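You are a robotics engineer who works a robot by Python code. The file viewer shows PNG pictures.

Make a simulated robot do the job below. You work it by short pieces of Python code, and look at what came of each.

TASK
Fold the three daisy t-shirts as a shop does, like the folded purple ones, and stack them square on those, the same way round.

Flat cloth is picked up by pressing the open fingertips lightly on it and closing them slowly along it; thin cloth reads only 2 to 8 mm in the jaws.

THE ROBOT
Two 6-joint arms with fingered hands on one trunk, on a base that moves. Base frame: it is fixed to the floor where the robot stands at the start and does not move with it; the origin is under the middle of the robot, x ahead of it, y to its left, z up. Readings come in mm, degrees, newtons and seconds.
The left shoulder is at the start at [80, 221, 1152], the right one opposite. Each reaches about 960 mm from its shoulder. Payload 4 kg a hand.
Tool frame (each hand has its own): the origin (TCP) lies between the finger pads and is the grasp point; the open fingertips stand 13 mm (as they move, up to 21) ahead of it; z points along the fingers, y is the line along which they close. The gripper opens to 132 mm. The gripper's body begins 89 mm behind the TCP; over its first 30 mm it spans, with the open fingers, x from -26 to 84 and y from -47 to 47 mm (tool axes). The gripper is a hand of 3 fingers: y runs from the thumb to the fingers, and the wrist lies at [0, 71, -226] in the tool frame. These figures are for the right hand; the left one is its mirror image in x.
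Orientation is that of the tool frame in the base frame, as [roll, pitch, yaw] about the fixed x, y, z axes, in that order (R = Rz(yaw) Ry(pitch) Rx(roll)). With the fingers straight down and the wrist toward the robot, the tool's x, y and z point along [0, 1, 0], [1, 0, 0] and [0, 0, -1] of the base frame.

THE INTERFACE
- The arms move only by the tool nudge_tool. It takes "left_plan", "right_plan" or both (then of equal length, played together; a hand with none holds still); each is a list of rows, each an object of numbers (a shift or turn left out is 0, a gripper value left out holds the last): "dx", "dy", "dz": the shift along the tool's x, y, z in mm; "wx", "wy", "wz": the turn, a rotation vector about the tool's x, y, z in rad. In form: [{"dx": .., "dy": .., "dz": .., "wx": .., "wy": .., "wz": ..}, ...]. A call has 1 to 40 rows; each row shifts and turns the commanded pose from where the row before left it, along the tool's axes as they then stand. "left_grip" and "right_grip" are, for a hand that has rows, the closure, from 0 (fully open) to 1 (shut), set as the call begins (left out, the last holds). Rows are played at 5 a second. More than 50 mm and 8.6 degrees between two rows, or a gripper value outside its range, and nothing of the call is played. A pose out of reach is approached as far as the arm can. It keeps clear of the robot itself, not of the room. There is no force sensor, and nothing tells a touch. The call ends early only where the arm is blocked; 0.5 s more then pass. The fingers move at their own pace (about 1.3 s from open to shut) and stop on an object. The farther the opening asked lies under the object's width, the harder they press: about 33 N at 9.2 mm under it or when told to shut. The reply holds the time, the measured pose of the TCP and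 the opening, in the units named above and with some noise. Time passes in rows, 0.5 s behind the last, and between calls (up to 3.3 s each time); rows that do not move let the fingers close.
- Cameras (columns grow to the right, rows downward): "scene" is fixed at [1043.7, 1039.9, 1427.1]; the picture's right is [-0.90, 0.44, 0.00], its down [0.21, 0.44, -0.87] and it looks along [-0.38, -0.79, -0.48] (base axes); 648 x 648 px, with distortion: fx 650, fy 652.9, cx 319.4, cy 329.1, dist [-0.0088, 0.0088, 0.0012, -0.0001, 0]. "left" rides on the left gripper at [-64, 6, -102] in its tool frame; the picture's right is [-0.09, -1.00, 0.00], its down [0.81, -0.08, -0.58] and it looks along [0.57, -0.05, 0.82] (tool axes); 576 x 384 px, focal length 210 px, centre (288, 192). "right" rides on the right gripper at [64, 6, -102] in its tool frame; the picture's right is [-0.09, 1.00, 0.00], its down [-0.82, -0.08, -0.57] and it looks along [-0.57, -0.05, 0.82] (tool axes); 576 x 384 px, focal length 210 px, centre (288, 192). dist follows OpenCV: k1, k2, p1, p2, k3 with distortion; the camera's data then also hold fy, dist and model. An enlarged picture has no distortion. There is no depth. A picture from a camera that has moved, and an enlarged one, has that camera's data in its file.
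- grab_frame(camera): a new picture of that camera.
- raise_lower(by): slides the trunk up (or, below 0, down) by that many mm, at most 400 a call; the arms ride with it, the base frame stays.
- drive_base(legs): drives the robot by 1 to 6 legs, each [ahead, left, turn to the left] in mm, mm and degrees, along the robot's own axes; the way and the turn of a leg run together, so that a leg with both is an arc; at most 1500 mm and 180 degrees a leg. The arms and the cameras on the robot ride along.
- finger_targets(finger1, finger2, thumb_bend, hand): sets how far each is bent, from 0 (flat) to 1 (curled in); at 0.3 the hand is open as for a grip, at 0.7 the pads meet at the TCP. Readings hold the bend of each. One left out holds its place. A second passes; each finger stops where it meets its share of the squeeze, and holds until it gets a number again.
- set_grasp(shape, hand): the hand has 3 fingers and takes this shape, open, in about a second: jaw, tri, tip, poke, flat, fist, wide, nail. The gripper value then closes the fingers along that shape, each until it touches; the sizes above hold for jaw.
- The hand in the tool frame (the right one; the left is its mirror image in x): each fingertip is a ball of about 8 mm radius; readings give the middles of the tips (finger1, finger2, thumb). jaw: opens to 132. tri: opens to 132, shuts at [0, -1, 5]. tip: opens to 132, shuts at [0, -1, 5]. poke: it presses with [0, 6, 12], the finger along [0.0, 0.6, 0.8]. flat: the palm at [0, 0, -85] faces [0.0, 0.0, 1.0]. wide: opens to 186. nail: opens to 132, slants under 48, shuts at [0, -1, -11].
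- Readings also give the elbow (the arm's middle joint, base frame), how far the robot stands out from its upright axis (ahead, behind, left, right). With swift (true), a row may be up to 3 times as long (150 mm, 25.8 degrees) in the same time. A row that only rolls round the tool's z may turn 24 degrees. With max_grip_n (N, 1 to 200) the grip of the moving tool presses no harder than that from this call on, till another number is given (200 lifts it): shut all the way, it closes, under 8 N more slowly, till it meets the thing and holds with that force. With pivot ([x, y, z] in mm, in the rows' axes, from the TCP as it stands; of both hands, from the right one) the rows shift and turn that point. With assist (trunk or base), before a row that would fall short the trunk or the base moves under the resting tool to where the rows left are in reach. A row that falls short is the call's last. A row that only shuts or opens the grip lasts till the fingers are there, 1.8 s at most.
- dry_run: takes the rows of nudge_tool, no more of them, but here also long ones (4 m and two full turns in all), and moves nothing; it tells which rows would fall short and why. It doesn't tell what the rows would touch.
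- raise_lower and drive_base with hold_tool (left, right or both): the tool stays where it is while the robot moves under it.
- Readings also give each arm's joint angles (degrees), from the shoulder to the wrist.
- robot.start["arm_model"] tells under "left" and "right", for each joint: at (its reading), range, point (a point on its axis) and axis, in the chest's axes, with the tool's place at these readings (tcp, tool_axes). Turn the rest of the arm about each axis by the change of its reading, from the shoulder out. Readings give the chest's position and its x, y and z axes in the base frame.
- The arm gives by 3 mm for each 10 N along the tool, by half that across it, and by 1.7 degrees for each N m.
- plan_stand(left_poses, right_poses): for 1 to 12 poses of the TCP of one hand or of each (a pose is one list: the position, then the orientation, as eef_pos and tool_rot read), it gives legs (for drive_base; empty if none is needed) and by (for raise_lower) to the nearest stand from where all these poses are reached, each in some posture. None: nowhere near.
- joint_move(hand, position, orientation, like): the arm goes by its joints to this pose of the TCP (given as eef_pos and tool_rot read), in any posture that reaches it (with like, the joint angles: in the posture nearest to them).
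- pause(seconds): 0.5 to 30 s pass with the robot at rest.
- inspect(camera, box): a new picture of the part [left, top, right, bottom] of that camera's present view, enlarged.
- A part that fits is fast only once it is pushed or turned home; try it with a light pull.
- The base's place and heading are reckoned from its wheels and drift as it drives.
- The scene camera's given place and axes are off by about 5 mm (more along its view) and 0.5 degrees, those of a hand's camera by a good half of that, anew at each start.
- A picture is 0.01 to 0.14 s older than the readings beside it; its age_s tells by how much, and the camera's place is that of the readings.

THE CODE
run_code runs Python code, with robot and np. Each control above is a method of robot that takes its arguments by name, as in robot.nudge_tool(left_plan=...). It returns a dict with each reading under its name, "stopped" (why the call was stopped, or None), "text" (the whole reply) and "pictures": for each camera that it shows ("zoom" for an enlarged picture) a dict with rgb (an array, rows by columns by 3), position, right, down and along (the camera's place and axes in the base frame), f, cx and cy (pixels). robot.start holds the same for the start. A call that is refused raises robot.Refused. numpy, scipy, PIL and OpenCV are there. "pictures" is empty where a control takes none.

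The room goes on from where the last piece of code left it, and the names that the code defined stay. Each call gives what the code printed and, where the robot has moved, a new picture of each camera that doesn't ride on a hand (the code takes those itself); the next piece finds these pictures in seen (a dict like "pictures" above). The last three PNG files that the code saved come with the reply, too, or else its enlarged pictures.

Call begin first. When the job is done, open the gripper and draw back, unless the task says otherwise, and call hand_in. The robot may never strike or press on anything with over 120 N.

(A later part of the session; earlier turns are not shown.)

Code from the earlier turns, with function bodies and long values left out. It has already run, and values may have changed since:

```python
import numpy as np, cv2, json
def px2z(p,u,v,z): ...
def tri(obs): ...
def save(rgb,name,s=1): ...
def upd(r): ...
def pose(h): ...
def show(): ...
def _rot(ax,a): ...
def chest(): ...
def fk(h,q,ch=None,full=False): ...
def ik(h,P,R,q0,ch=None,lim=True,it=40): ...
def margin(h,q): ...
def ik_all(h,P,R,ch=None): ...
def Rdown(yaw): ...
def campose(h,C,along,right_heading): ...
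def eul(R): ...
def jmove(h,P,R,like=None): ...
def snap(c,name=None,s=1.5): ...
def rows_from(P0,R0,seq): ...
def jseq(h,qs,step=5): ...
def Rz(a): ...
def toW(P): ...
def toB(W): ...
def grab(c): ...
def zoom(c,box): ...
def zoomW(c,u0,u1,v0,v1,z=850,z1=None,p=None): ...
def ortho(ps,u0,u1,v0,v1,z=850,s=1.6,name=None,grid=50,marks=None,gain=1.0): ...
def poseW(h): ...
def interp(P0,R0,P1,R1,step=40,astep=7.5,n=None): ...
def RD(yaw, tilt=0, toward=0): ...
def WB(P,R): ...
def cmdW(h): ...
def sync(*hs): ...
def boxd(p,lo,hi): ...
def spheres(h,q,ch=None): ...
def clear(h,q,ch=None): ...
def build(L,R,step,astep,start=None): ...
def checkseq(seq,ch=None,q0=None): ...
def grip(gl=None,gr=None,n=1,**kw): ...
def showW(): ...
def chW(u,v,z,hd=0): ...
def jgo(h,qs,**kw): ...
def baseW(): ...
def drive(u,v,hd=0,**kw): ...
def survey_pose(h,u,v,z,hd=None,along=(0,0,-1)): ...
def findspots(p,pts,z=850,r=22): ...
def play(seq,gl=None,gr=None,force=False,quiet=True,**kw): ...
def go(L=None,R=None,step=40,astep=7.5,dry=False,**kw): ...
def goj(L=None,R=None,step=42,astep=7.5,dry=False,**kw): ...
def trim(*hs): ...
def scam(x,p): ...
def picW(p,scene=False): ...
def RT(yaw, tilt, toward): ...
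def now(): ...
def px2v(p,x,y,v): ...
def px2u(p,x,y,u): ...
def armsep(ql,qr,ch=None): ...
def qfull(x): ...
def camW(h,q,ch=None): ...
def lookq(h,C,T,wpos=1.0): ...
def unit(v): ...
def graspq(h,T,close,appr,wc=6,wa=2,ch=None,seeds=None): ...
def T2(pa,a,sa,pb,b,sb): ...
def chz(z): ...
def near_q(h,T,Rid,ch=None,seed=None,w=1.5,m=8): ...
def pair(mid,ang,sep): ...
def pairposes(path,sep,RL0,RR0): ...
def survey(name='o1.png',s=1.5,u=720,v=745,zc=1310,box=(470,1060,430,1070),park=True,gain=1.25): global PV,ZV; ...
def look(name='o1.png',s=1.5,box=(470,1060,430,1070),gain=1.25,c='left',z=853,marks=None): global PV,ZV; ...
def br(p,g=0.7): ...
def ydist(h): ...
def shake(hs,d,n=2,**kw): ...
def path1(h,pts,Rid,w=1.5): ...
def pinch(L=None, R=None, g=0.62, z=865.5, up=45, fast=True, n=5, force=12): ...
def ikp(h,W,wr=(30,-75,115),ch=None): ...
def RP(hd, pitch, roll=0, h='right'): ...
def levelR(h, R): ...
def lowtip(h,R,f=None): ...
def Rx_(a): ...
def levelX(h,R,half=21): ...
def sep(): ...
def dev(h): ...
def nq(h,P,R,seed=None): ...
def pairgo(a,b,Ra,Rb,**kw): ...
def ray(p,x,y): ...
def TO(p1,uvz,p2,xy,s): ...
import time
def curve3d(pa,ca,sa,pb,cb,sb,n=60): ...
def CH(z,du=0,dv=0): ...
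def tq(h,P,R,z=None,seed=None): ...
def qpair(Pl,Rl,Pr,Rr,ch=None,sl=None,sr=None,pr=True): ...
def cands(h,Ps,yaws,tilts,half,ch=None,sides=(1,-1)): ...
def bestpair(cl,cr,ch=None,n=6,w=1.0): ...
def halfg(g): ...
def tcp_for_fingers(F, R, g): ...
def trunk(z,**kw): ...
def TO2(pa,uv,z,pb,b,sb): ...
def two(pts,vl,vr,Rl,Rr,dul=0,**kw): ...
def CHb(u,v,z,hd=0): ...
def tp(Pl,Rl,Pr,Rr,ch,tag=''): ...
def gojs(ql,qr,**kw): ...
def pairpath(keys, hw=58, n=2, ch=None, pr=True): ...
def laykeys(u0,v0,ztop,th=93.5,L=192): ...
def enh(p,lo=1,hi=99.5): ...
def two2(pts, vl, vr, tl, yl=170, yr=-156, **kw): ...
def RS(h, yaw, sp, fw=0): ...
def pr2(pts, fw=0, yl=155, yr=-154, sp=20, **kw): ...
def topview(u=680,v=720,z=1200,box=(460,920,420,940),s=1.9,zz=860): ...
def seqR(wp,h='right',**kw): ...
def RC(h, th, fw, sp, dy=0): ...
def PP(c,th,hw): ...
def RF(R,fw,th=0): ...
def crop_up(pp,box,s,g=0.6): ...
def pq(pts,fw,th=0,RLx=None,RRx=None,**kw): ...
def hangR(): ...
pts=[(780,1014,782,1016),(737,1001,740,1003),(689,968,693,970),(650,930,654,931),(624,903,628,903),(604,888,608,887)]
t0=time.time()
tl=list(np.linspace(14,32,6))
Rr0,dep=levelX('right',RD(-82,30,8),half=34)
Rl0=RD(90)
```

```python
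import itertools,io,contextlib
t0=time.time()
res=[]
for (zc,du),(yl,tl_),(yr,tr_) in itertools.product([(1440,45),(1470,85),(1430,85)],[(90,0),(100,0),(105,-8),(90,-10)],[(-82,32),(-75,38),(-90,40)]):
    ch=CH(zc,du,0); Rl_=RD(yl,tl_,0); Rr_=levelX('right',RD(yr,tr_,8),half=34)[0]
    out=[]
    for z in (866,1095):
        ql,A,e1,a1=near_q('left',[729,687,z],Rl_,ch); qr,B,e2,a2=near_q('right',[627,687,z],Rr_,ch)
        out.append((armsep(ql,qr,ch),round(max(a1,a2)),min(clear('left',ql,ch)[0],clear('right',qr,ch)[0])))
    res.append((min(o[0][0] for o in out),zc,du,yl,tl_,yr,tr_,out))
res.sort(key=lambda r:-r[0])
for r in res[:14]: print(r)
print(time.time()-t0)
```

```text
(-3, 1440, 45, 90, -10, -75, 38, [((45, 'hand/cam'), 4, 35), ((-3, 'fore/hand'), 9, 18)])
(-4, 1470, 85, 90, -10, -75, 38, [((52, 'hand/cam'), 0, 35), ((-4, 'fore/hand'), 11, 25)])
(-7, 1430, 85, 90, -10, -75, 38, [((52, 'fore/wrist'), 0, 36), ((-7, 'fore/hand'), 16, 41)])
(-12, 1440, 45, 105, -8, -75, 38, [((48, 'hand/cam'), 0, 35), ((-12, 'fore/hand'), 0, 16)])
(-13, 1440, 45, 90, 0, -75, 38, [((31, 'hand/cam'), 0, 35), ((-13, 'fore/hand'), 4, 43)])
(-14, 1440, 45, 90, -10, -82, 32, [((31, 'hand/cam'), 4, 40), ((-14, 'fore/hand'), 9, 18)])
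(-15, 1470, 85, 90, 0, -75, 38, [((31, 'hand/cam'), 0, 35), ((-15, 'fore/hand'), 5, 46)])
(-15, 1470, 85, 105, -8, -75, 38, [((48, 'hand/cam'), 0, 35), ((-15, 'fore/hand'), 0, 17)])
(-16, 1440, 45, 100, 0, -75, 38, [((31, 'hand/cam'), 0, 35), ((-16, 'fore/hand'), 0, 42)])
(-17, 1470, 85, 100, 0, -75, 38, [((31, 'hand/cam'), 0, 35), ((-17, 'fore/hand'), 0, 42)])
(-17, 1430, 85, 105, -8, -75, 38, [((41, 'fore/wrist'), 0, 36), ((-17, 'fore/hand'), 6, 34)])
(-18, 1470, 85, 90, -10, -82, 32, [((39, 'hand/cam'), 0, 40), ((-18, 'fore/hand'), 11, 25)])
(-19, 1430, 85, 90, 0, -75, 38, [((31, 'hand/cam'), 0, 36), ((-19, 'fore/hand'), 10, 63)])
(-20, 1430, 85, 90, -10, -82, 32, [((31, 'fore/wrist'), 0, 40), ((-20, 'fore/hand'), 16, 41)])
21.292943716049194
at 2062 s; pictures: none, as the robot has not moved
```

```python
Rl0=RD(92,-5,0); Rr0,dep=levelX('right',RD(-80,35,8),half=34); print(dep)
print('pick');pairpath([(678,687,866,0,Rl0,Rr0),(678,687,910,0,Rl0,Rr0)],hw=51,ch=CH(1400,65,0))
rot=[(678,687,1030,0,Rl0,Rr0),(678,680,1085,3,RD(97,0,0),RD(-77,36,10)),(675,660,1125,25,RD(117,3,0),RD(-58,38,25)),(675,630,1135,50,RD(140,8,0),RD(-40,40,38)),(680,600,1135,72,RD(158,13,0),RD(-28,43,42)),(700,570,1135,93,RD(172,18,0),RD(-18,46,42))]
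print('rot');pairpath(rot,hw=51,ch=CH(1560,65,0))
for zc in (1560,1480):
    print('land',zc);pairpath(laykeys(550,236,891),hw=51,ch=CH(zc,65,-320))
```

```text
14.579337582921632
pick
(678, 687, 866, 0) L [ -2  38  52  40 -91  97] e0 a0 (51, 'fing/tops') R [-39  12  87  17 -56 104] e0 a0 (38, 'thumb/tops') (25, 'fore/wrist')
(678, 687, 910, 0) L [ -2  37  60  40 -97 102] e0 a0 (95, 'fing/tops') R [-39  13  93  16 -63 106] e0 a0 (82, 'thumb/tops') (15, 'fore/wrist')
rot
(678, 687, 1030, 0) L [ -2  38  53  40 -92  97] e0 a0 (37, 'wrist/shelf') R [-39  12  87  17 -57 104] e0 a0 (202, 'thumb/tops') (24, 'fore/wrist')
(678, 680, 1085, 3) L [ -3  33  71  39 -94 106] e0 a0 (39, 'wrist/shelf') R [-34  11  98  27 -66  96] e0 a0 (211, 'cam/shelf') (24, 'fore/hand')
(675, 660, 1125, 25) L [ -4  27  87  33 -88 126] e0 a0 (75, 'cam/shelf') R [-25  11 104  40 -84  76] e0 a0 (198, 'cam/shelf') (23, 'hand/cam')
(675, 630, 1135, 50) L [ -8  20  98  20 -76 148] e0 a0 (96, 'cam/shelf') R [ -15   14  102   48 -101   57] e0 a1 (180, 'wrist/shelf') (20, 'hand/cam')
(680, 600, 1135, 72) L [-12  14 105   9 -67 164] e0 a5 (120, 'hand/shelf') R [  -9   16   99   47 -107   41] e0 a2 (156, 'wrist/shelf') (23, 'hand/cam')
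(700, 570, 1135, 93) L [-14  10 106  12 -56 164] e0 a20 (134, 'hand/shelf') R [  -5   18   94   43 -107   27] e0 a4 (132, 'wrist/shelf') (33, 'hand/cam')
land 1560
(758, np.float64(248.72182499130074), 1111, 93.5) L [-12  18  92  13 -50 164] e0 a18 (95, 'hand/shelf') R [  -5   28   77   40 -103   22] e0 a1 (72, 'wrist/shelf') (27, 'hand/cam')
(740, np.float64(247.620897828592), 1080, 93.5) L [-13  13  92  14 -43 164] e0 a17 (133, 'hand/shelf') R [  -5   24   78   39 -100   20] e0 a1 (98, 'wrist/shelf') (30, 'hand/cam')
(698, np.float64(245.05206778227168), 1043, 93.5) L [-14   4  96  15 -32 164] e0 a16 (199, 'hand/shelf') R [ -5  16  83  40 -97  17] e0 a1 (157, 'wrist/shelf') (37, 'hand/cam')
(642, np.float64(241.62696105384455), 995, 93.5) L [-17  -6  96  16 -18 164] e0 a16 (146, 'fing/tops') R [ -5   6  87  41 -91  13] e0 a1 (144, 'thumb/tops') (44, 'hand/cam')
(588, np.float64(238.3241795657184), 947, 93.5) L [-19 -11  95  17 -15 164] e0 a18 (102, 'fing/tops') R [ -5  -2  87  42 -85   7] e0 a1 (94, 'thumb/tops') (46, 'hand/cam')
(562, np.float64(236.7339514418058), 931, 93.5) L [-20 -13  95  17 -15 164] e0 a22 (89, 'fing/tops') R [ -4  -6  88  43 -81   3] e0 a2 (76, 'thumb/tops') (48, 'hand/cam')
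(550, np.float64(236.0), 916, 93.5) L [-21 -14  93  17 -15 164] e0 a24 (76, 'fing/tops') R [ -4  -7  86  44 -79   0] e0 a2 (60, 'thumb/tops') (49, 'hand/cam')
land 1480
(758, np.float64(248.72182499130074), 1111, 93.5) L [-13  22 100  10 -62 164] e0 a20 (97, 'hand/shelf') R [  -5   28   89   43 -107   31] e0 a5 (91, 'wrist/shelf') (23, 'hand/cam')
(740, np.float64(247.620897828592), 1080, 93.5) L [-13  16 102  11 -56 164] e0 a19 (135, 'hand/shelf') R [  -5   25   89   42 -107   29] e0 a3 (109, 'wrist/shelf') (27, 'hand/cam')
(698, np.float64(245.05206778227168), 1043, 93.5) L [-14   6 107  13 -45 164] e0 a18 (199, 'fing/tops') R [  -5   18   94   42 -106   26] e0 a1 (158, 'wrist/shelf') (36, 'hand/cam')
(642, np.float64(241.62696105384455), 995, 93.5) L [-16  -6 109  14 -30 164] e0 a18 (145, 'fing/tops') R [  -5    7   99   42 -101   21] e0 a1 (144, 'thumb/tops') (45, 'hand/cam')
(588, np.float64(238.3241795657184), 947, 93.5) L [-19 -15 107  16 -15 164] e0 a18 (92, 'fing/tops') R [ -5  -3 102  42 -94  15] e0 a1 (94, 'thumb/tops') (52, 'hand/cam')
(562, np.float64(236.7339514418058), 931, 93.5) L [-21 -18 108  16 -15 164] e0 a19 (79, 'fing/tops') R [ -4  -8 103  43 -91  12] e0 a1 (76, 'thumb/tops') (54, 'hand/cam')
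(550, np.float64(236.0), 916, 93.5) L [-21 -19 107  16 -15 164] e0 a21 (66, 'fing/tops') R [ -4 -10 102  43 -88   9] e0 a1 (60, 'thumb/tops') (54, 'hand/cam')
at 2062 s; pictures: none, as the robot has not moved
```

```python
rot=[(678,687,1030,0,Rl0,Rr0),(678,687,1085,3,RD(97,0,0),RD(-77,36,10)),(672,685,1125,25,RD(117,3,0),RD(-58,39,25)),(672,683,1135,50,RD(138,8,0),RD(-38,41,42)),(680,680,1135,72,RD(155,13,0),RD(-20,42,52)),(700,678,1135,93,RD(168,18,0),RD(-5,43,58))]
print('rot');pairpath(rot,hw=51,ch=CH(1560,65,0))
def laykeys2(u0,v0,ztop,th=93.5,L=192):
    ks=[]
    for du,dz,tl,tr,tw in((208,L+28,18,43,58),(190,L-3,20,44,55),(148,L-40,24,46,52),(92,L-88,28,48,48),(38,L-136,32,50,45),(12,40,35,52,43),(0,25,37,53,42)):
        ks.append((u0+du,round(v0+du*np.tan(np.radians(th-90))),ztop+dz,th,RD(168,tl,0),RD(-5,tr,tw)))
    return ks
for zc in (1560,1480):
    print('land',zc);pairpath(laykeys2(550,236,891),hw=51,ch=CH(zc,65,-432))
```

```text
rot
(678, 687, 1030, 0) L [ -2  38  53  40 -92  97] e0 a0 (37, 'wrist/shelf') R [-39  12  87  17 -57 104] e0 a0 (202, 'thumb/tops') (24, 'fore/wrist')
(678, 687, 1085, 3) L [ -2  33  71  40 -95 106] e0 a0 (39, 'wrist/shelf') R [-35  11  97  27 -65  97] e0 a0 (211, 'cam/shelf') (23, 'fore/hand')
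(672, 685, 1125, 25) L [ -1  27  88  35 -90 125] e0 a0 (77, 'cam/shelf') R [-28  12 103  38 -81  78] e0 a0 (203, 'cam/shelf') (25, 'hand/cam')
(672, 683, 1135, 50) L [ -1  19 100  25 -79 141] e0 a0 (96, 'cam/shelf') R [-20  16  98  48 -97  58] e0 a1 (177, 'wrist/shelf') (23, 'hand/cam')
(680, 680, 1135, 72) L [ -3  13 106  15 -70 156] e0 a1 (118, 'hand/shelf') R [ -17   22   89   48 -107   40] e0 a1 (128, 'wrist/shelf') (25, 'hand/cam')
(700, 678, 1135, 93) L [ -3   9 109  11 -61 164] e0 a6 (130, 'hand/shelf') R [ -15   27   82   43 -107   23] e0 a6 (95, 'wrist/shelf') (32, 'hand/cam')
land 1560
(758, 249, 1111, 93.5) L [ -3  17  95  11 -54 164] e0 a4 (91, 'hand/shelf') R [ -14   41   55   40 -104   14] e0 a1 (19, 'wrist/shelf') (28, 'hand/cam')
(740, 248, 1080, 93.5) L [ -3  12  96  11 -48 164] e0 a3 (129, 'hand/shelf') R [ -15   35   60   39 -101   13] e0 a1 (56, 'wrist/shelf') (27, 'hand/cam')
(698, 245, 1043, 93.5) L [ -4   3  99  10 -39 164] e0 a3 (192, 'hand/shelf') R [-16  25  69  38 -97  13] e0 a1 (121, 'wrist/shelf') (27, 'hand/cam')
(642, 242, 995, 93.5) L [ -5  -8 100  12 -26 162] e0 a2 (152, 'fing/tops') R [-18  14  78  36 -91  12] e0 a1 (144, 'thumb/tops') (25, 'hand/cam')
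(588, 238, 947, 93.5) L [ -6 -15  98  24 -15 149] e0 a5 (102, 'fing/tops') R [-21   5  81  35 -82  10] e0 a1 (92, 'thumb/tops') (27, 'hand/cam')
(562, 237, 931, 93.5) L [ -5 -18  98  44 -15 130] e0 a9 (87, 'fing/tops') R [-23   0  83  35 -76   9] e0 a1 (73, 'thumb/tops') (30, 'hand/cam')
(550, 236, 916, 93.5) L [ -3 -20  95  75 -15  98] e0 a11 (68, 'fing/tops') R [-23  -1  82  35 -72   8] e0 a2 (56, 'thumb/tops') (35, 'hand/cam')
land 1480
(758, 249, 1111, 93.5) L [ -3  21 103  11 -66 164] e0 a6 (92, 'hand/shelf') R [ -14   37   74   45 -107   24] e0 a9 (50, 'wrist/shelf') (32, 'hand/cam')
(740, 248, 1080, 93.5) L [ -3  15 105  11 -60 164] e0 a5 (130, 'hand/shelf') R [ -15   34   75   42 -107   22] e0 a5 (73, 'wrist/shelf') (29, 'hand/cam')
(698, 245, 1043, 93.5) L [ -4   5 110  11 -51 164] e0 a4 (194, 'hand/shelf') R [ -16   26   81   40 -107   21] e0 a1 (123, 'wrist/shelf') (29, 'hand/cam')
(642, 242, 995, 93.5) L [ -5  -7 113  10 -39 164] e0 a3 (152, 'fing/tops') R [ -18   15   90   37 -101   19] e0 a1 (143, 'thumb/tops') (27, 'hand/cam')
(588, 238, 947, 93.5) L [ -7 -18 112  10 -24 164] e0 a3 (100, 'fing/tops') R [-21   4  95  35 -92  17] e0 a1 (92, 'thumb/tops') (26, 'hand/cam')
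(562, 237, 931, 93.5) L [ -8 -20 113  10 -26 164] e0 a8 (88, 'fing/tops') R [-22  -1  98  34 -87  16] e0 a1 (73, 'thumb/tops') (24, 'hand/cam')
(550, 236, 916, 93.5) L [ -8 -20 113  10 -29 164] e0 a13 (77, 'fing/tops') R [-23  -3  98  33 -83  15] e0 a1 (56, 'thumb/tops') (24, 'hand/cam')
at 2062 s; pictures: none, as the robot has not moved
```

```python
t0=time.time()
trunk(1400); drive(60,560)
ql=near_q('left',[728,687,915],Rl0); qr=near_q('right',[630,687,915],Rr0)
qm=near_q('right',[560,560,980],RD(-95,30,8))
gojs(ql[0],qm[0],gl=0.59,gr=0.59)
go(L=([728,687,915],Rl0),R=([630,687,915],Rr0))
go(L=([728,687,865],Rl0),R=([630,687,866],Rr0),step=18)
showW()
grip(gl=1.0,gr=1.0,n=6,max_grip_n=20)
print(ydist('left'),ydist('right'))
go(L=([728,687,905],Rl0),R=([629,687,906],Rr0),step=20)
print(ydist('left'),ydist('right'))
z1=zoom('scene',[170,380,400,648]);save(enh(z1),'z.png')
print(time.time()-t0)
```

```text
base [ 63.  560.8   0. ]
sep (104, 'fore/hand')
dev right [0.8 1.6 5. ]
left [730.5 686.9 868.4] cmd [728. 687. 865.] yaw 92 z [  -8.    0. -100.] gap 54.4 q [ -2.  38.  53.  40. -91.  97.]
right [630.8 688.6 871. ] cmd [630. 687. 866.] yaw -84 z [ 59.  -4. -81.] gap 54.1 q [-38.  13.  87.  16. -56. 104.]
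t 2070.1 base [ 63.1 560.8] 0.0 chest z 1400.8
[32.2 27.6] [27.5 47.4]
[20.6 18. ] [ 9.  22.3]
72.39575386047363
at 2074 s; pictures: scene, z.png
```

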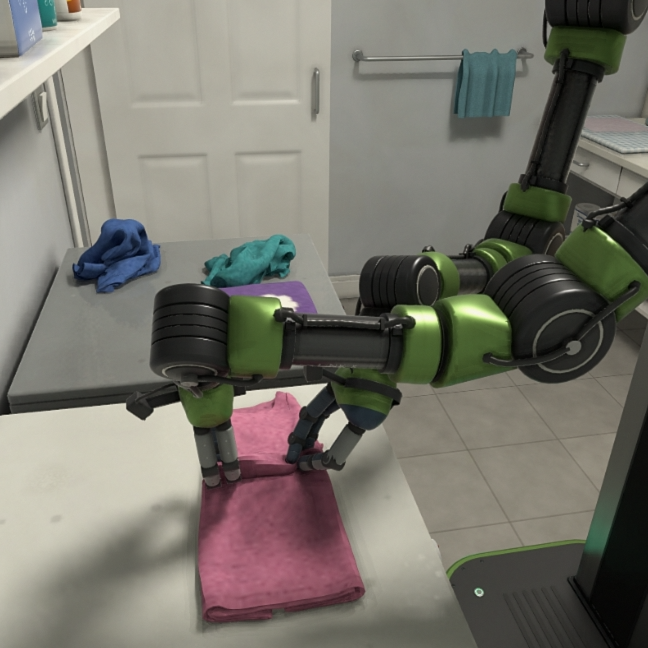

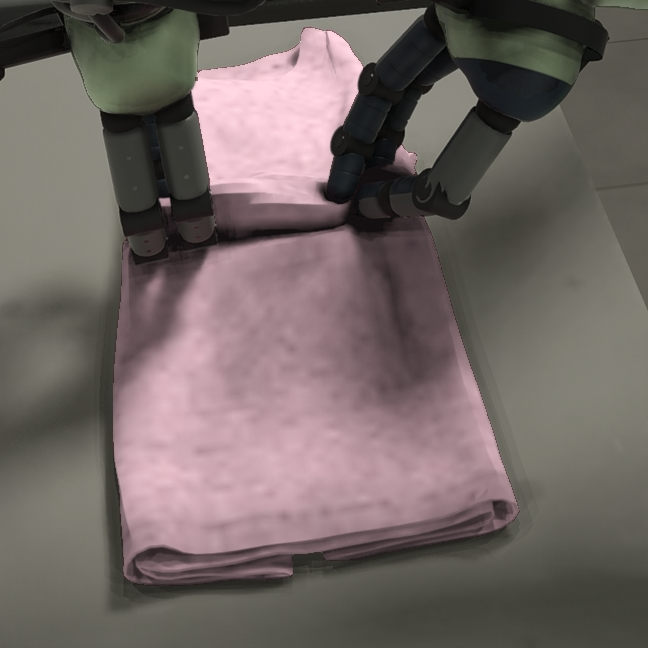

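```python
t0=time.time()
trunk(1560)
sl,sr,w=pairpath([(678,687,1085,2,RD(96,-1,0),RD(-78,36,10)),(676,687,1105,8,RD(101,1,0),RD(-73,37,13))],hw=50)
if w>10 and go(L=sl,R=sr,dry=True): go(L=sl,R=sr,step=20)
print(ydist('left'),ydist('right'))
z1=zoom('scene',[170,250,420,560]);save(enh(z1),'z.png')
pl=grab('left');save(br(pl,0.7),'l.png',2)
pr_=grab('right');save(br(pr_,0.7),'r.png',2)
print(time.time()-t0)
```

```text
(678, 687, 1085, 2) L [ -2  34  70  40 -96 106] e0 a0 (35, 'wrist/shelf') R [-35  11  97  27 -65  97] e0 a0 (210, 'cam/shelf') (22, 'fore/hand')
(676, 687, 1105, 8) L [ -2  31  77  39 -95 111] e0 a0 (51, 'wrist/shelf') R [-33  11 100  29 -70  93] e0 a0 (205, 'cam/shelf') (22, 'fore/hand')
True {'left': {'n': 3, 'err': 0.0, 'margin': (19, 0), 'clear': (26, 'wrist/shelf'), 'q': [-2, 31, 0, 77, 39, -95, 111]}, 'right': {'n': 3, 'err': 0.0, 'margin': (39, 1), 'clear': (205, 'cam/shelf'), 'q': [-33, 11, 0, 100, 29, -70, 93]}}
[20.6 18. ] [ 9.  22.3]
73.82070446014404
at 2080 s; pictures: scene, z.png, l.png, r.png
```

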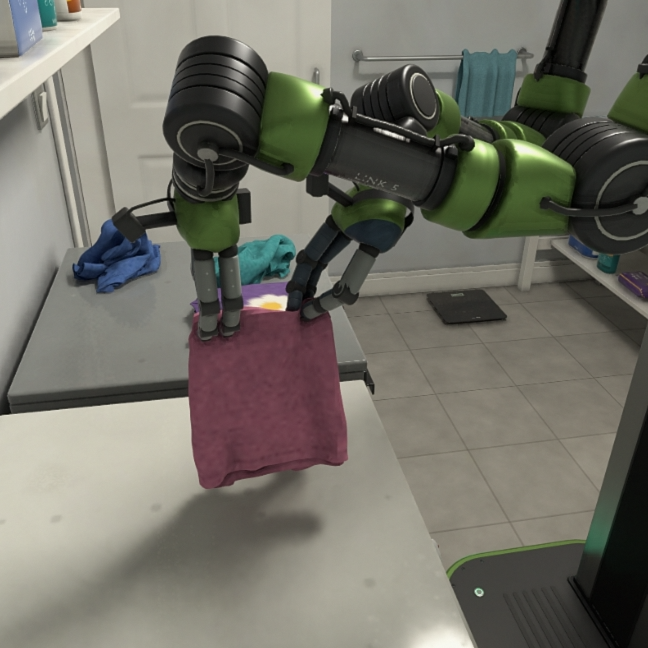

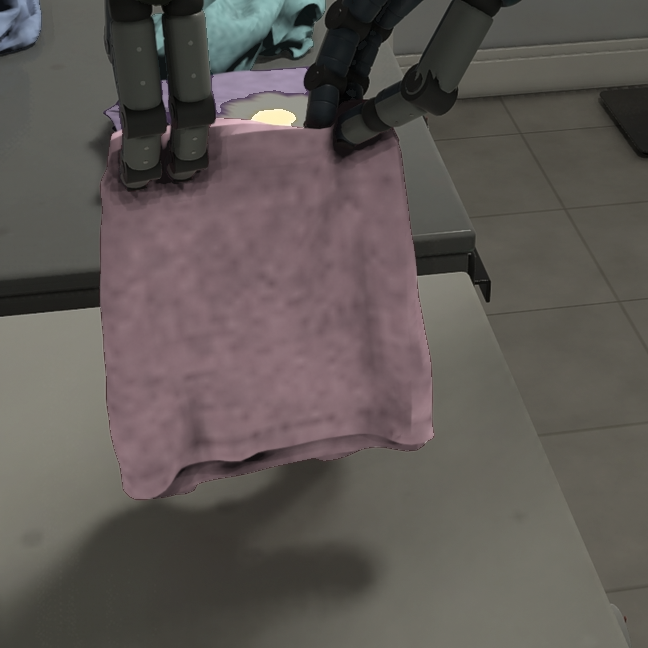

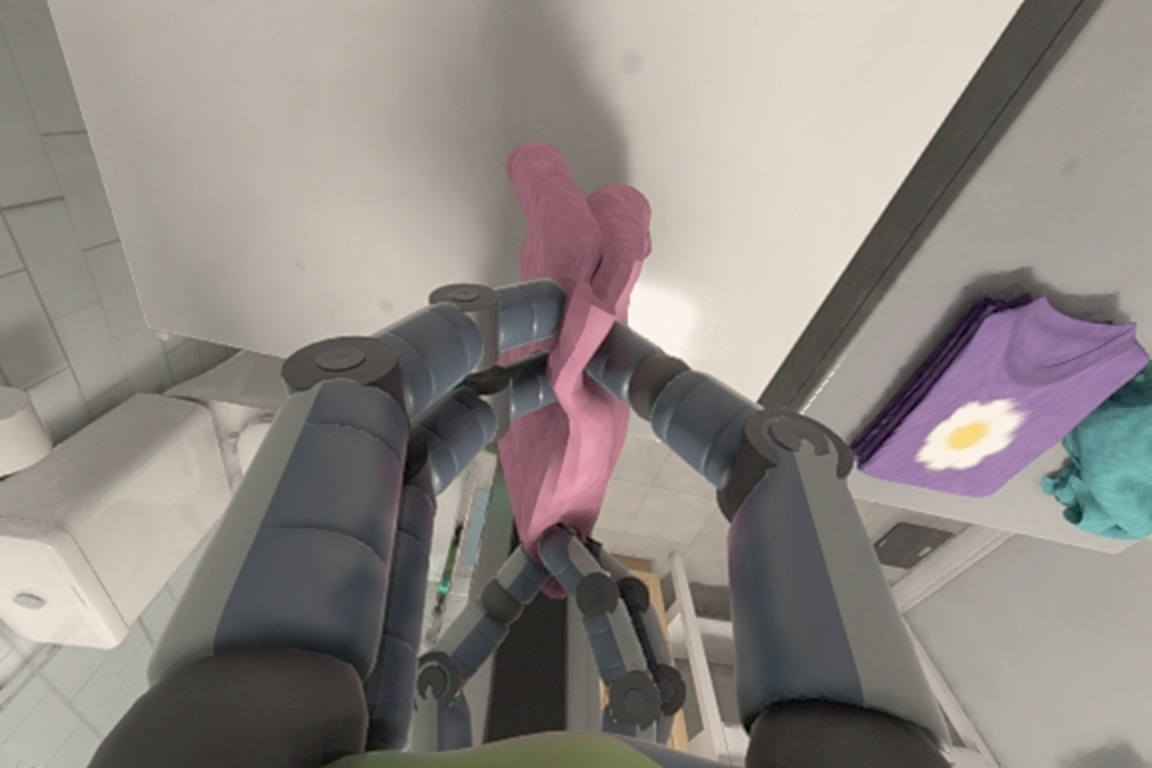

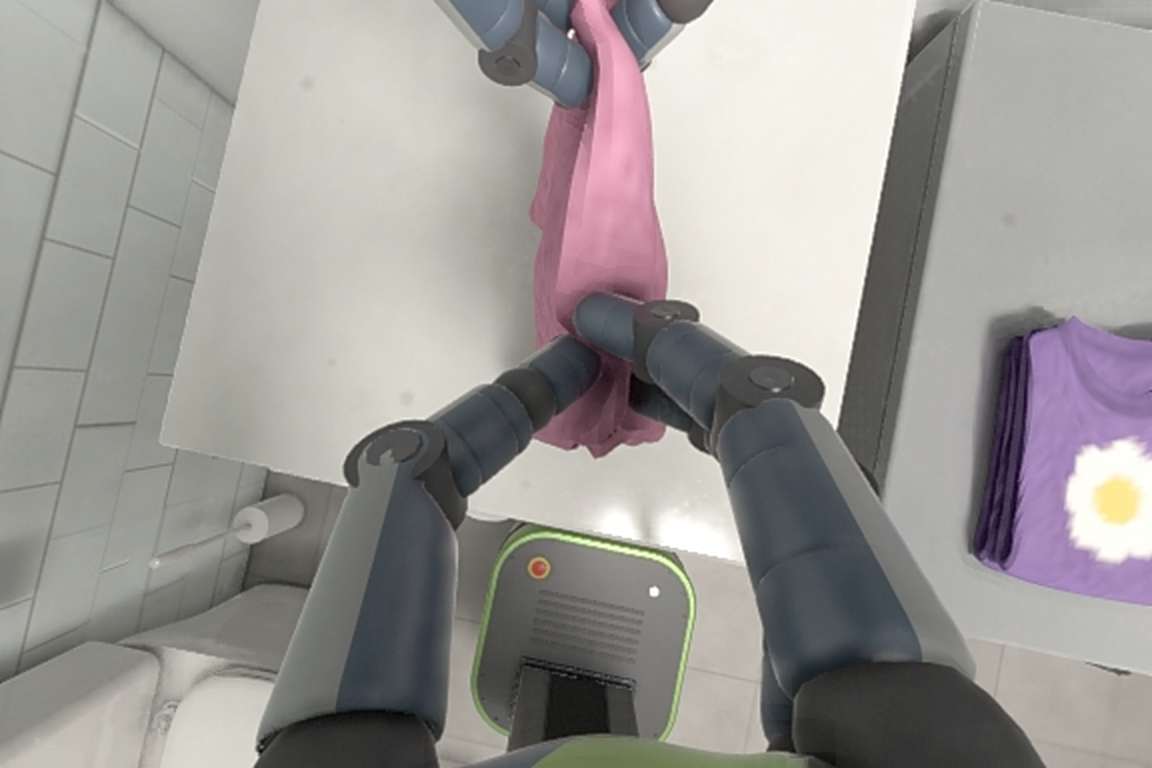

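```python
t0=time.time()
sl,sr,w=pairpath(rot[2:],hw=50,pr=False);print(w)
if w>10 and go(L=sl,R=sr,dry=True):
    go(L=sl,R=sr,step=25,astep=6)
    drive(62,128)
    trunk(1500,hold_tool='both')
print(ydist('left'),ydist('right'));showW()
z1=zoom('scene',[150,150,370,370]);save(br(z1,0.8),'z.png')
pl=grab('left');save(br(pl,0.7),'l.png',2)
pr_=grab('right');save(br(pr_,0.7),'r.png',2)
print(time.time()-t0)
```

```text
21
True {'left': {'n': 11, 'err': 0.0, 'margin': (8, 10), 'clear': (62, 'wrist/shelf'), 'q': [-3, 10, 0, 109, 11, -61, 164]}, 'right': {'n': 11, 'err': 0.0, 'margin': (8, 8), 'clear': (96, 'wrist/shelf'), 'q': [-15, 27, 0, 82, 44, -107, 24]}}
base [ 61.  116.4   0. ]
[17.5 16.5] [ 9.  21.1]
left [ 697.5  285.7 1136.1] cmd [ 697.5  285.7 1136.1] yaw 161 z [ 33.  -3. -94.] gap 1.3 q [ -3.  14. 115.  11. -71. 166.]
right [ 700.1  184.5 1136.3] cmd [ 700.1  184.5 1136.3] yaw -18 z [ 46.  57. -68.] gap 1.0 q [ -15.   29.   90.   46. -114.   31.]
t 2088.4 base [ 61.  116.4] 0.0 chest z 1499.5
250.63418555259705
at 2089 s; pictures: scene, z.png, l.png, r.png
```

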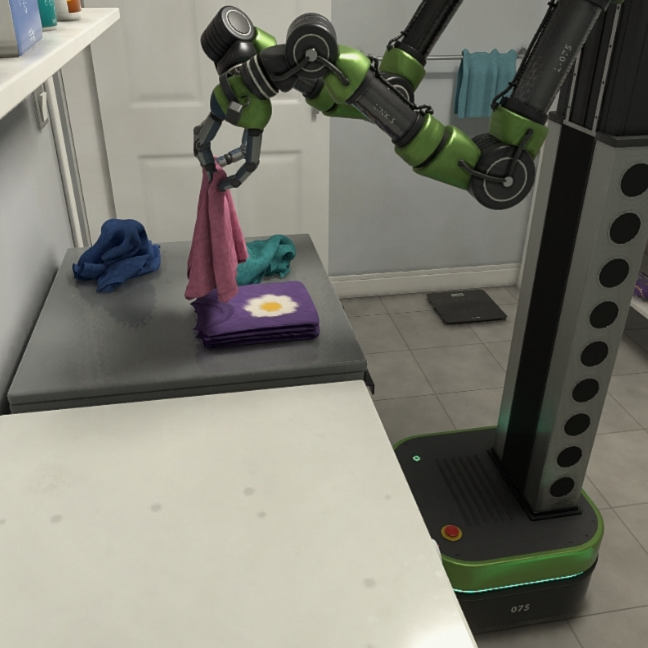

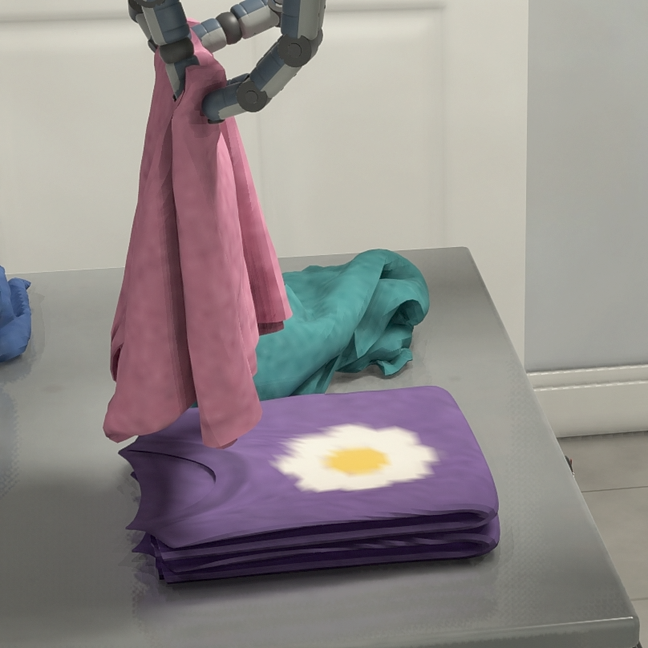

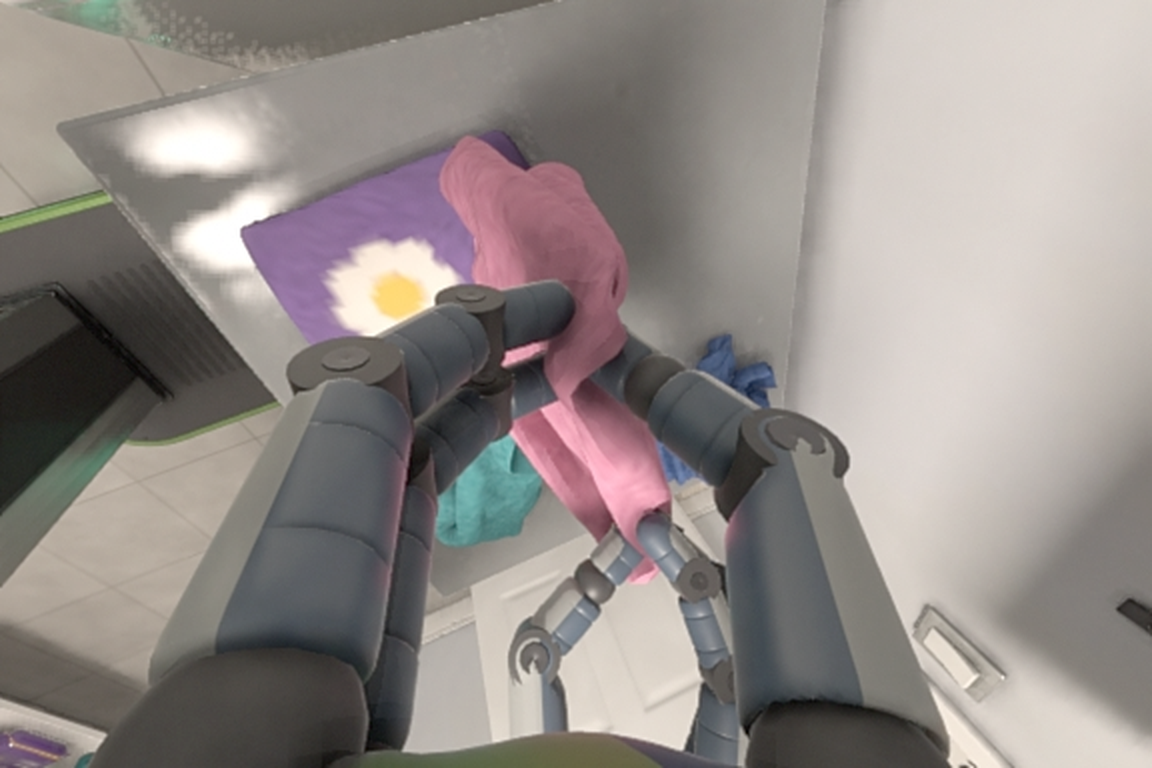

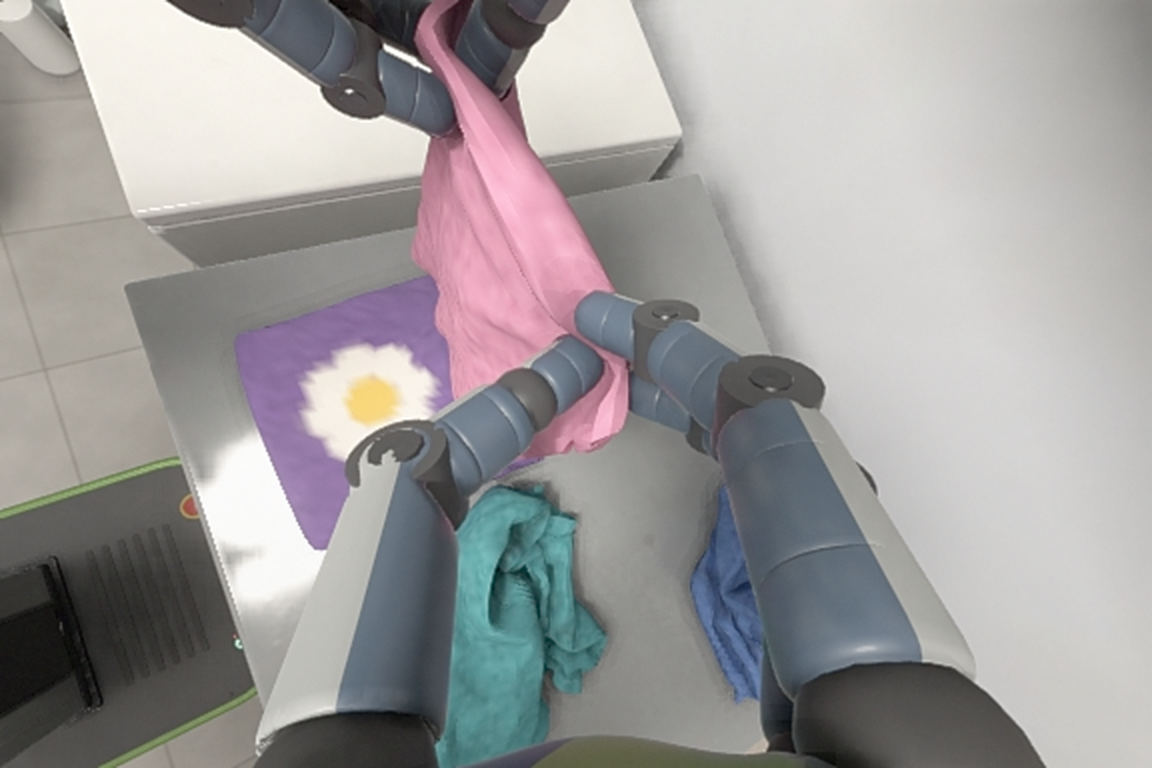

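```python
def px2v(p,x,y,v):
    a=px2z(p,x,y,900.);b=px2z(p,x,y,1000.);t=(v-a[1])/(b[1]-a[1]);return np.round(a+t*(b-a))
for nm,xy,v in [('collar L',(118,441),315),('collar L2',(185,410),320),('hem L',(215,447),325),('hem L2',(262,420),300),('hem R',(291,318),160),('hem R2',(260,335),155)]:
    print(nm,px2v(z1,*xy,v))
for nm,xy in [('fold L',(497,508)),('fold R',(445,387)),('tipL',(127,527)),('tipR',(120,452)),('shL',(160,545))]:
    print(nm,np.round(px2z(z1,*xy,890)))
print('hemL',tri([(z1,215,440),(pl,468/2,140/2)]))
print('right cam: fold L',np.round(px2z(pr_,237/2,338/2,888)),'fold R',np.round(px2z(pr_,310/2,547/2,888)))
print('left cam: fold L',np.round(px2z(pl,243/2,232/2,888)))
```

```text
collar L [757. 315. 947.]
collar L2 [719. 320. 965.]
hem L [704. 325. 943.]
hem L2 [676. 300. 946.]
hem R [648. 160. 948.]
hem R2 [668. 155. 936.]
fold L [544. 326. 890.]
fold R [549. 156. 890.]
tipL [758. 312. 890.]
tipR [761. 215. 890.]
shL [739. 336. 890.]
hemL (array([705. , 334.9, 952.6]), [0.7, 0.7])
right cam: fold L [552. 308. 888.] fold R [552. 146. 888.]
left cam: fold L [550. 316. 888.]
at 2089 s; pictures: none, as the robot has not moved
```

```python
def laykeys3(u0,v0,ztop,L=192,th0=102,th1=92.5):
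    ks=[]
    for du,dz,tl,tr,tw,f in((175,L+40,18,43,58,.6),(205,L+12,18,43,58,1),(188,L-10,20,44,55,1),(143,L-42,24,46,52,.8),(88,L-88,28,48,48,.5),(38,L-134,32,50,45,.2),(12,42,34,52,43,0),(0,27,36,53,42,0)):
        ks.append((u0+du,round(v0+du*np.tan(np.radians(th1-90))),ztop+dz,th1+f*(th0-th1),RD(166,tl,0),RD(-8,tr,tw)))
    return ks
ks=laykeys3(557,231,891)
sl,sr,w=pairpath(ks,hw=50)
print(go(L=sl,R=sr,dry=True))
```

```text
(732, 239, 1123, 98.2) L [ -3  17 108  11 -67 164] e0 a4 (110, 'hand/shelf') R [ -14   33   78   47 -107   28] e0 a8 (66, 'wrist/shelf') (30, 'hand/cam')
(762, 240, 1095, 102.0) L [ -3  19 100  10 -62 164] e0 a3 (104, 'hand/shelf') R [ -14   44   57   43 -107   20] e0 a1 (16, 'wrist/shelf') (27, 'hand/cam')
(745, 239, 1073, 102.0) L [ -3  14 102  10 -57 164] e0 a2 (135, 'hand/shelf') R [ -15   38   63   42 -105   20] e0 a1 (50, 'wrist/shelf') (26, 'hand/cam')
(700, 237, 1041, 100.1) L [ -4   4 108  10 -49 164] e0 a2 (197, 'hand/shelf') R [ -16   27   76   41 -103   21] e0 a1 (117, 'wrist/shelf') (26, 'hand/cam')
(645, 235, 995, 97.25) L [ -5  -7 110  11 -36 162] e0 a2 (153, 'fing/tops') R [-18  15  86  39 -97  20] e0 a1 (145, 'thumb/tops') (24, 'hand/cam')
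(595, 233, 949, 94.4) L [ -5 -16 109  18 -22 155] e0 a3 (102, 'fing/tops') R [-21   6  90  37 -89  18] e0 a1 (95, 'thumb/tops') (25, 'hand/cam')
(569, 232, 933, 92.5) L [ -6 -20 108  21 -18 151] e0 a3 (85, 'fing/tops') R [-23   0  93  36 -84  17] e0 a1 (76, 'thumb/tops') (24, 'hand/cam')
(557, 231, 918, 92.5) L [ -6 -20 108  17 -21 155] e0 a8 (75, 'fing/tops') R [-24  -2  93  35 -80  16] e0 a1 (60, 'thumb/tops') (22, 'hand/cam')
True {'left': {'n': 13, 'err': 0.0, 'margin': (7, 0), 'clear': (75, 'fing/tops'), 'q': [-6, -20, 0, 108, 17, -21, 155]}, 'right': {'n': 13, 'err': 0.0, 'margin': (5, 0), 'clear': (16, 'wrist/shelf'), 'q': [-24, -2, 0, 93, 35, -80, 16]}}
True
at 2089 s; pictures: none, as the robot has not moved
```

```python
t0=time.time()
ks[1]=(758,240,1090,102,RD(166,18,0),RD(-10,44,52)); ks[2]=(745,239,1072,102,RD(166,20,0),RD(-9,45,52))
sl,sr,w=pairpath(ks,hw=50,pr=False)
if go(L=sl[:4],R=sr[:4],dry=True): go(L=sl[:4],R=sr[:4],step=25)
z1=zoom('scene',[150,180,340,370]);save(br(z1,0.8),'z.png')
pl=grab('left');save(br(pl,0.7),'l.png',2)
pr_=grab('right');save(br(pr_,0.7),'r.png',2)
print(time.time()-t0)
```

```text
True {'left': {'n': 7, 'err': 0.0, 'margin': (7, 0), 'clear': (109, 'hand/shelf'), 'q': [-4, 4, 0, 108, 10, -49, 164]}, 'right': {'n': 7, 'err': 0.0, 'margin': (5, 0), 'clear': (36, 'wrist/shelf'), 'q': [-16, 27, 0, 76, 41, -103, 21]}}
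169.11890745162964
at 2092 s; pictures: scene, z.png, l.png, r.png
```

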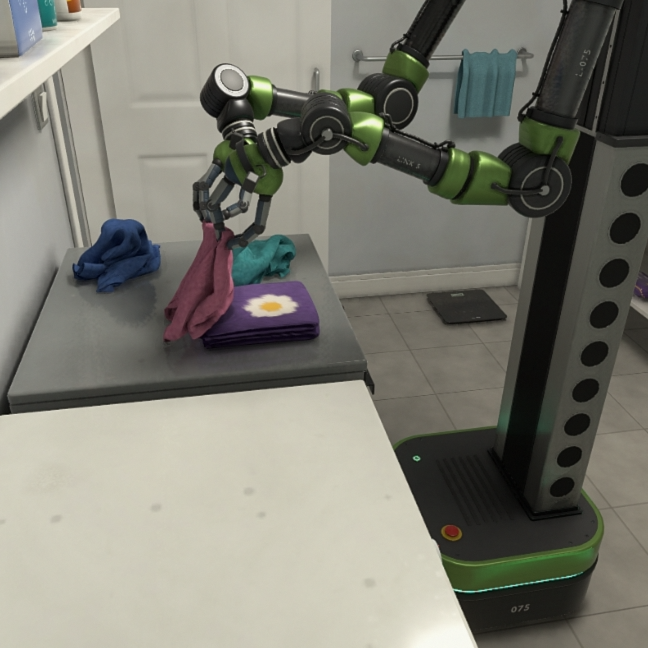

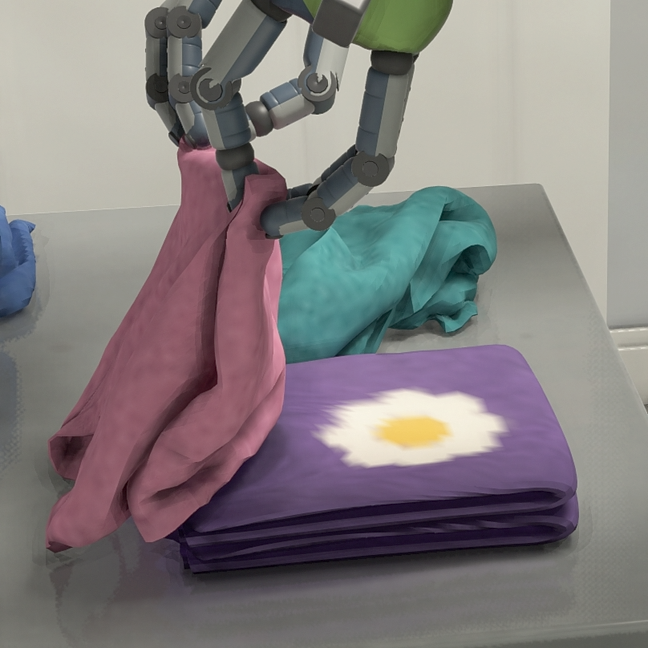

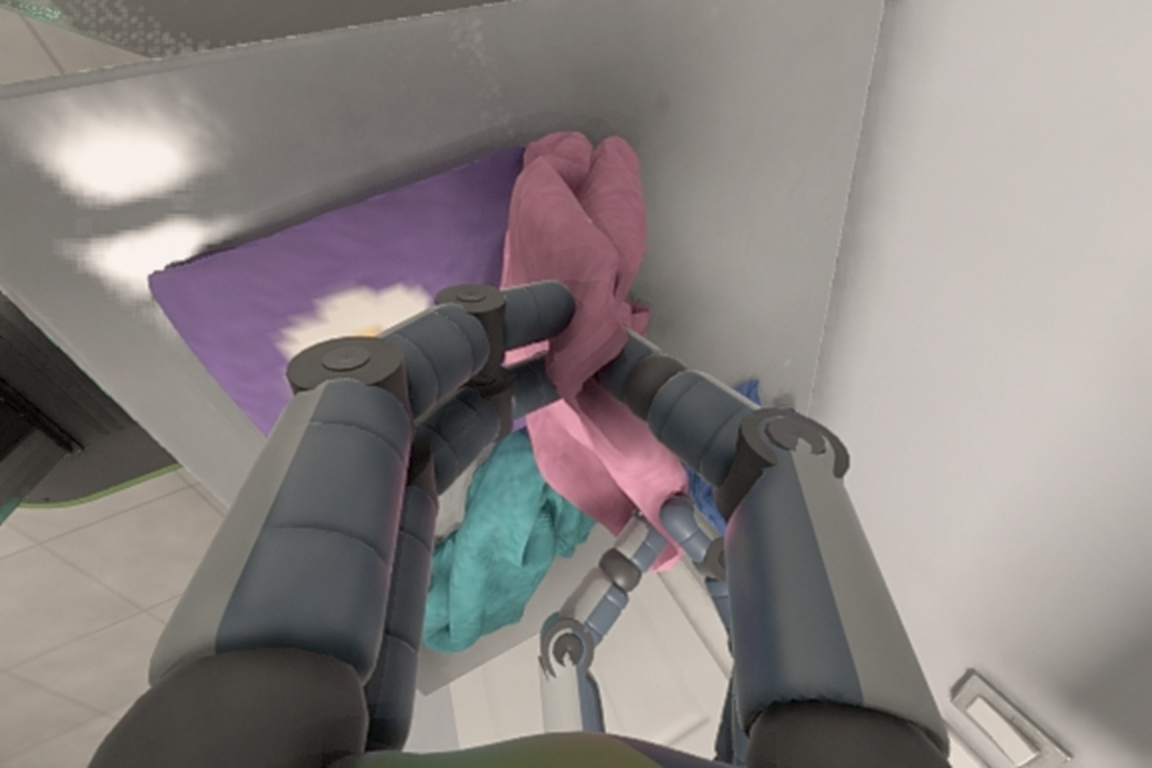

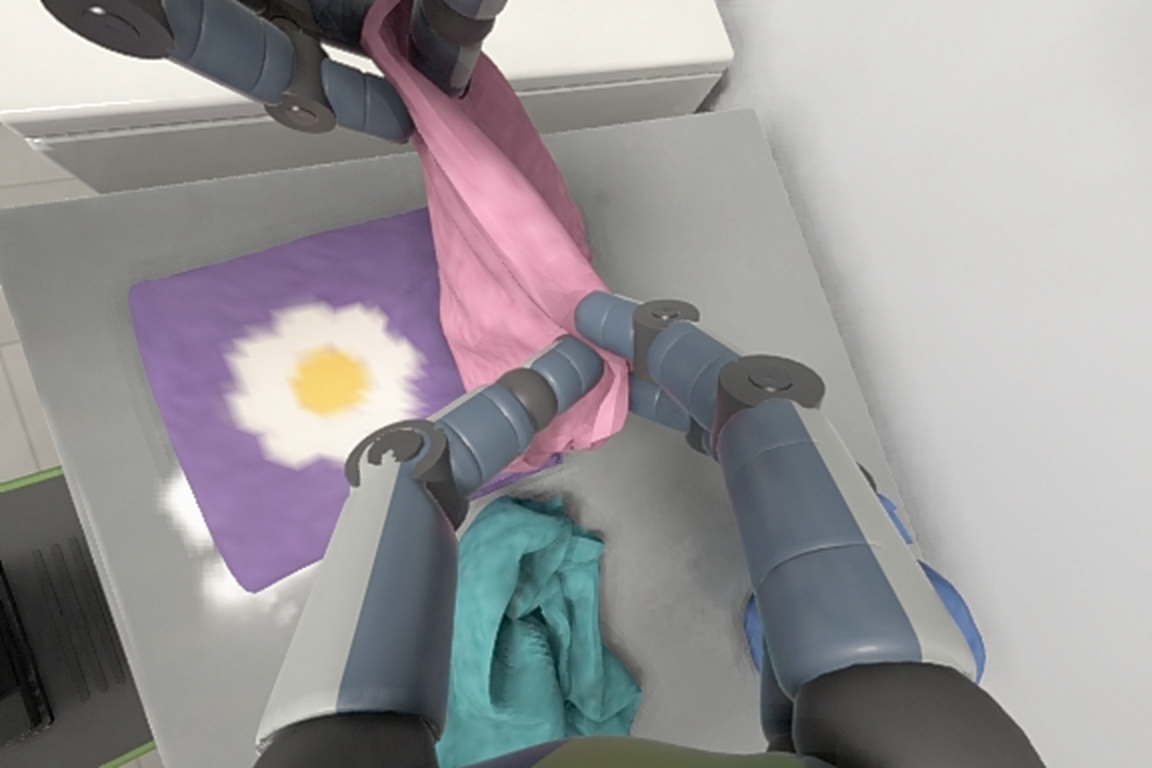

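```python
t0=time.time()
k2=[(640,231,1003,97,)+ks[4][4:],(594,229,958,94.4)+ks[5][4:],(569,228,935,92.5)+ks[6][4:],(559,228,918,92.5)+ks[7][4:]]
sl,sr,w=pairpath(k2,hw=50,pr=False)
if go(L=sl,R=sr,dry=True): go(L=sl,R=sr,step=30)
z1=zoom('scene',[160,210,350,400]);save(br(z1,0.8),'z.png')
pl=grab('left');save(br(pl,0.7),'l.png',2)
pr_=grab('right');save(br(pr_,0.7),'r.png',2)
print(time.time()-t0)
```

```text
True {'left': {'n': 6, 'err': 0.0, 'margin': (8, 0), 'clear': (74, 'fing/tops'), 'q': [-7, -20, 0, 107, 17, -19, 156]}, 'right': {'n': 6, 'err': 0.0, 'margin': (14, 0), 'clear': (60, 'thumb/tops'), 'q': [-23, -2, 0, 93, 36, -80, 15]}}
336.5601887702942
at 2097 s; pictures: scene, z.png, l.png, r.png
```

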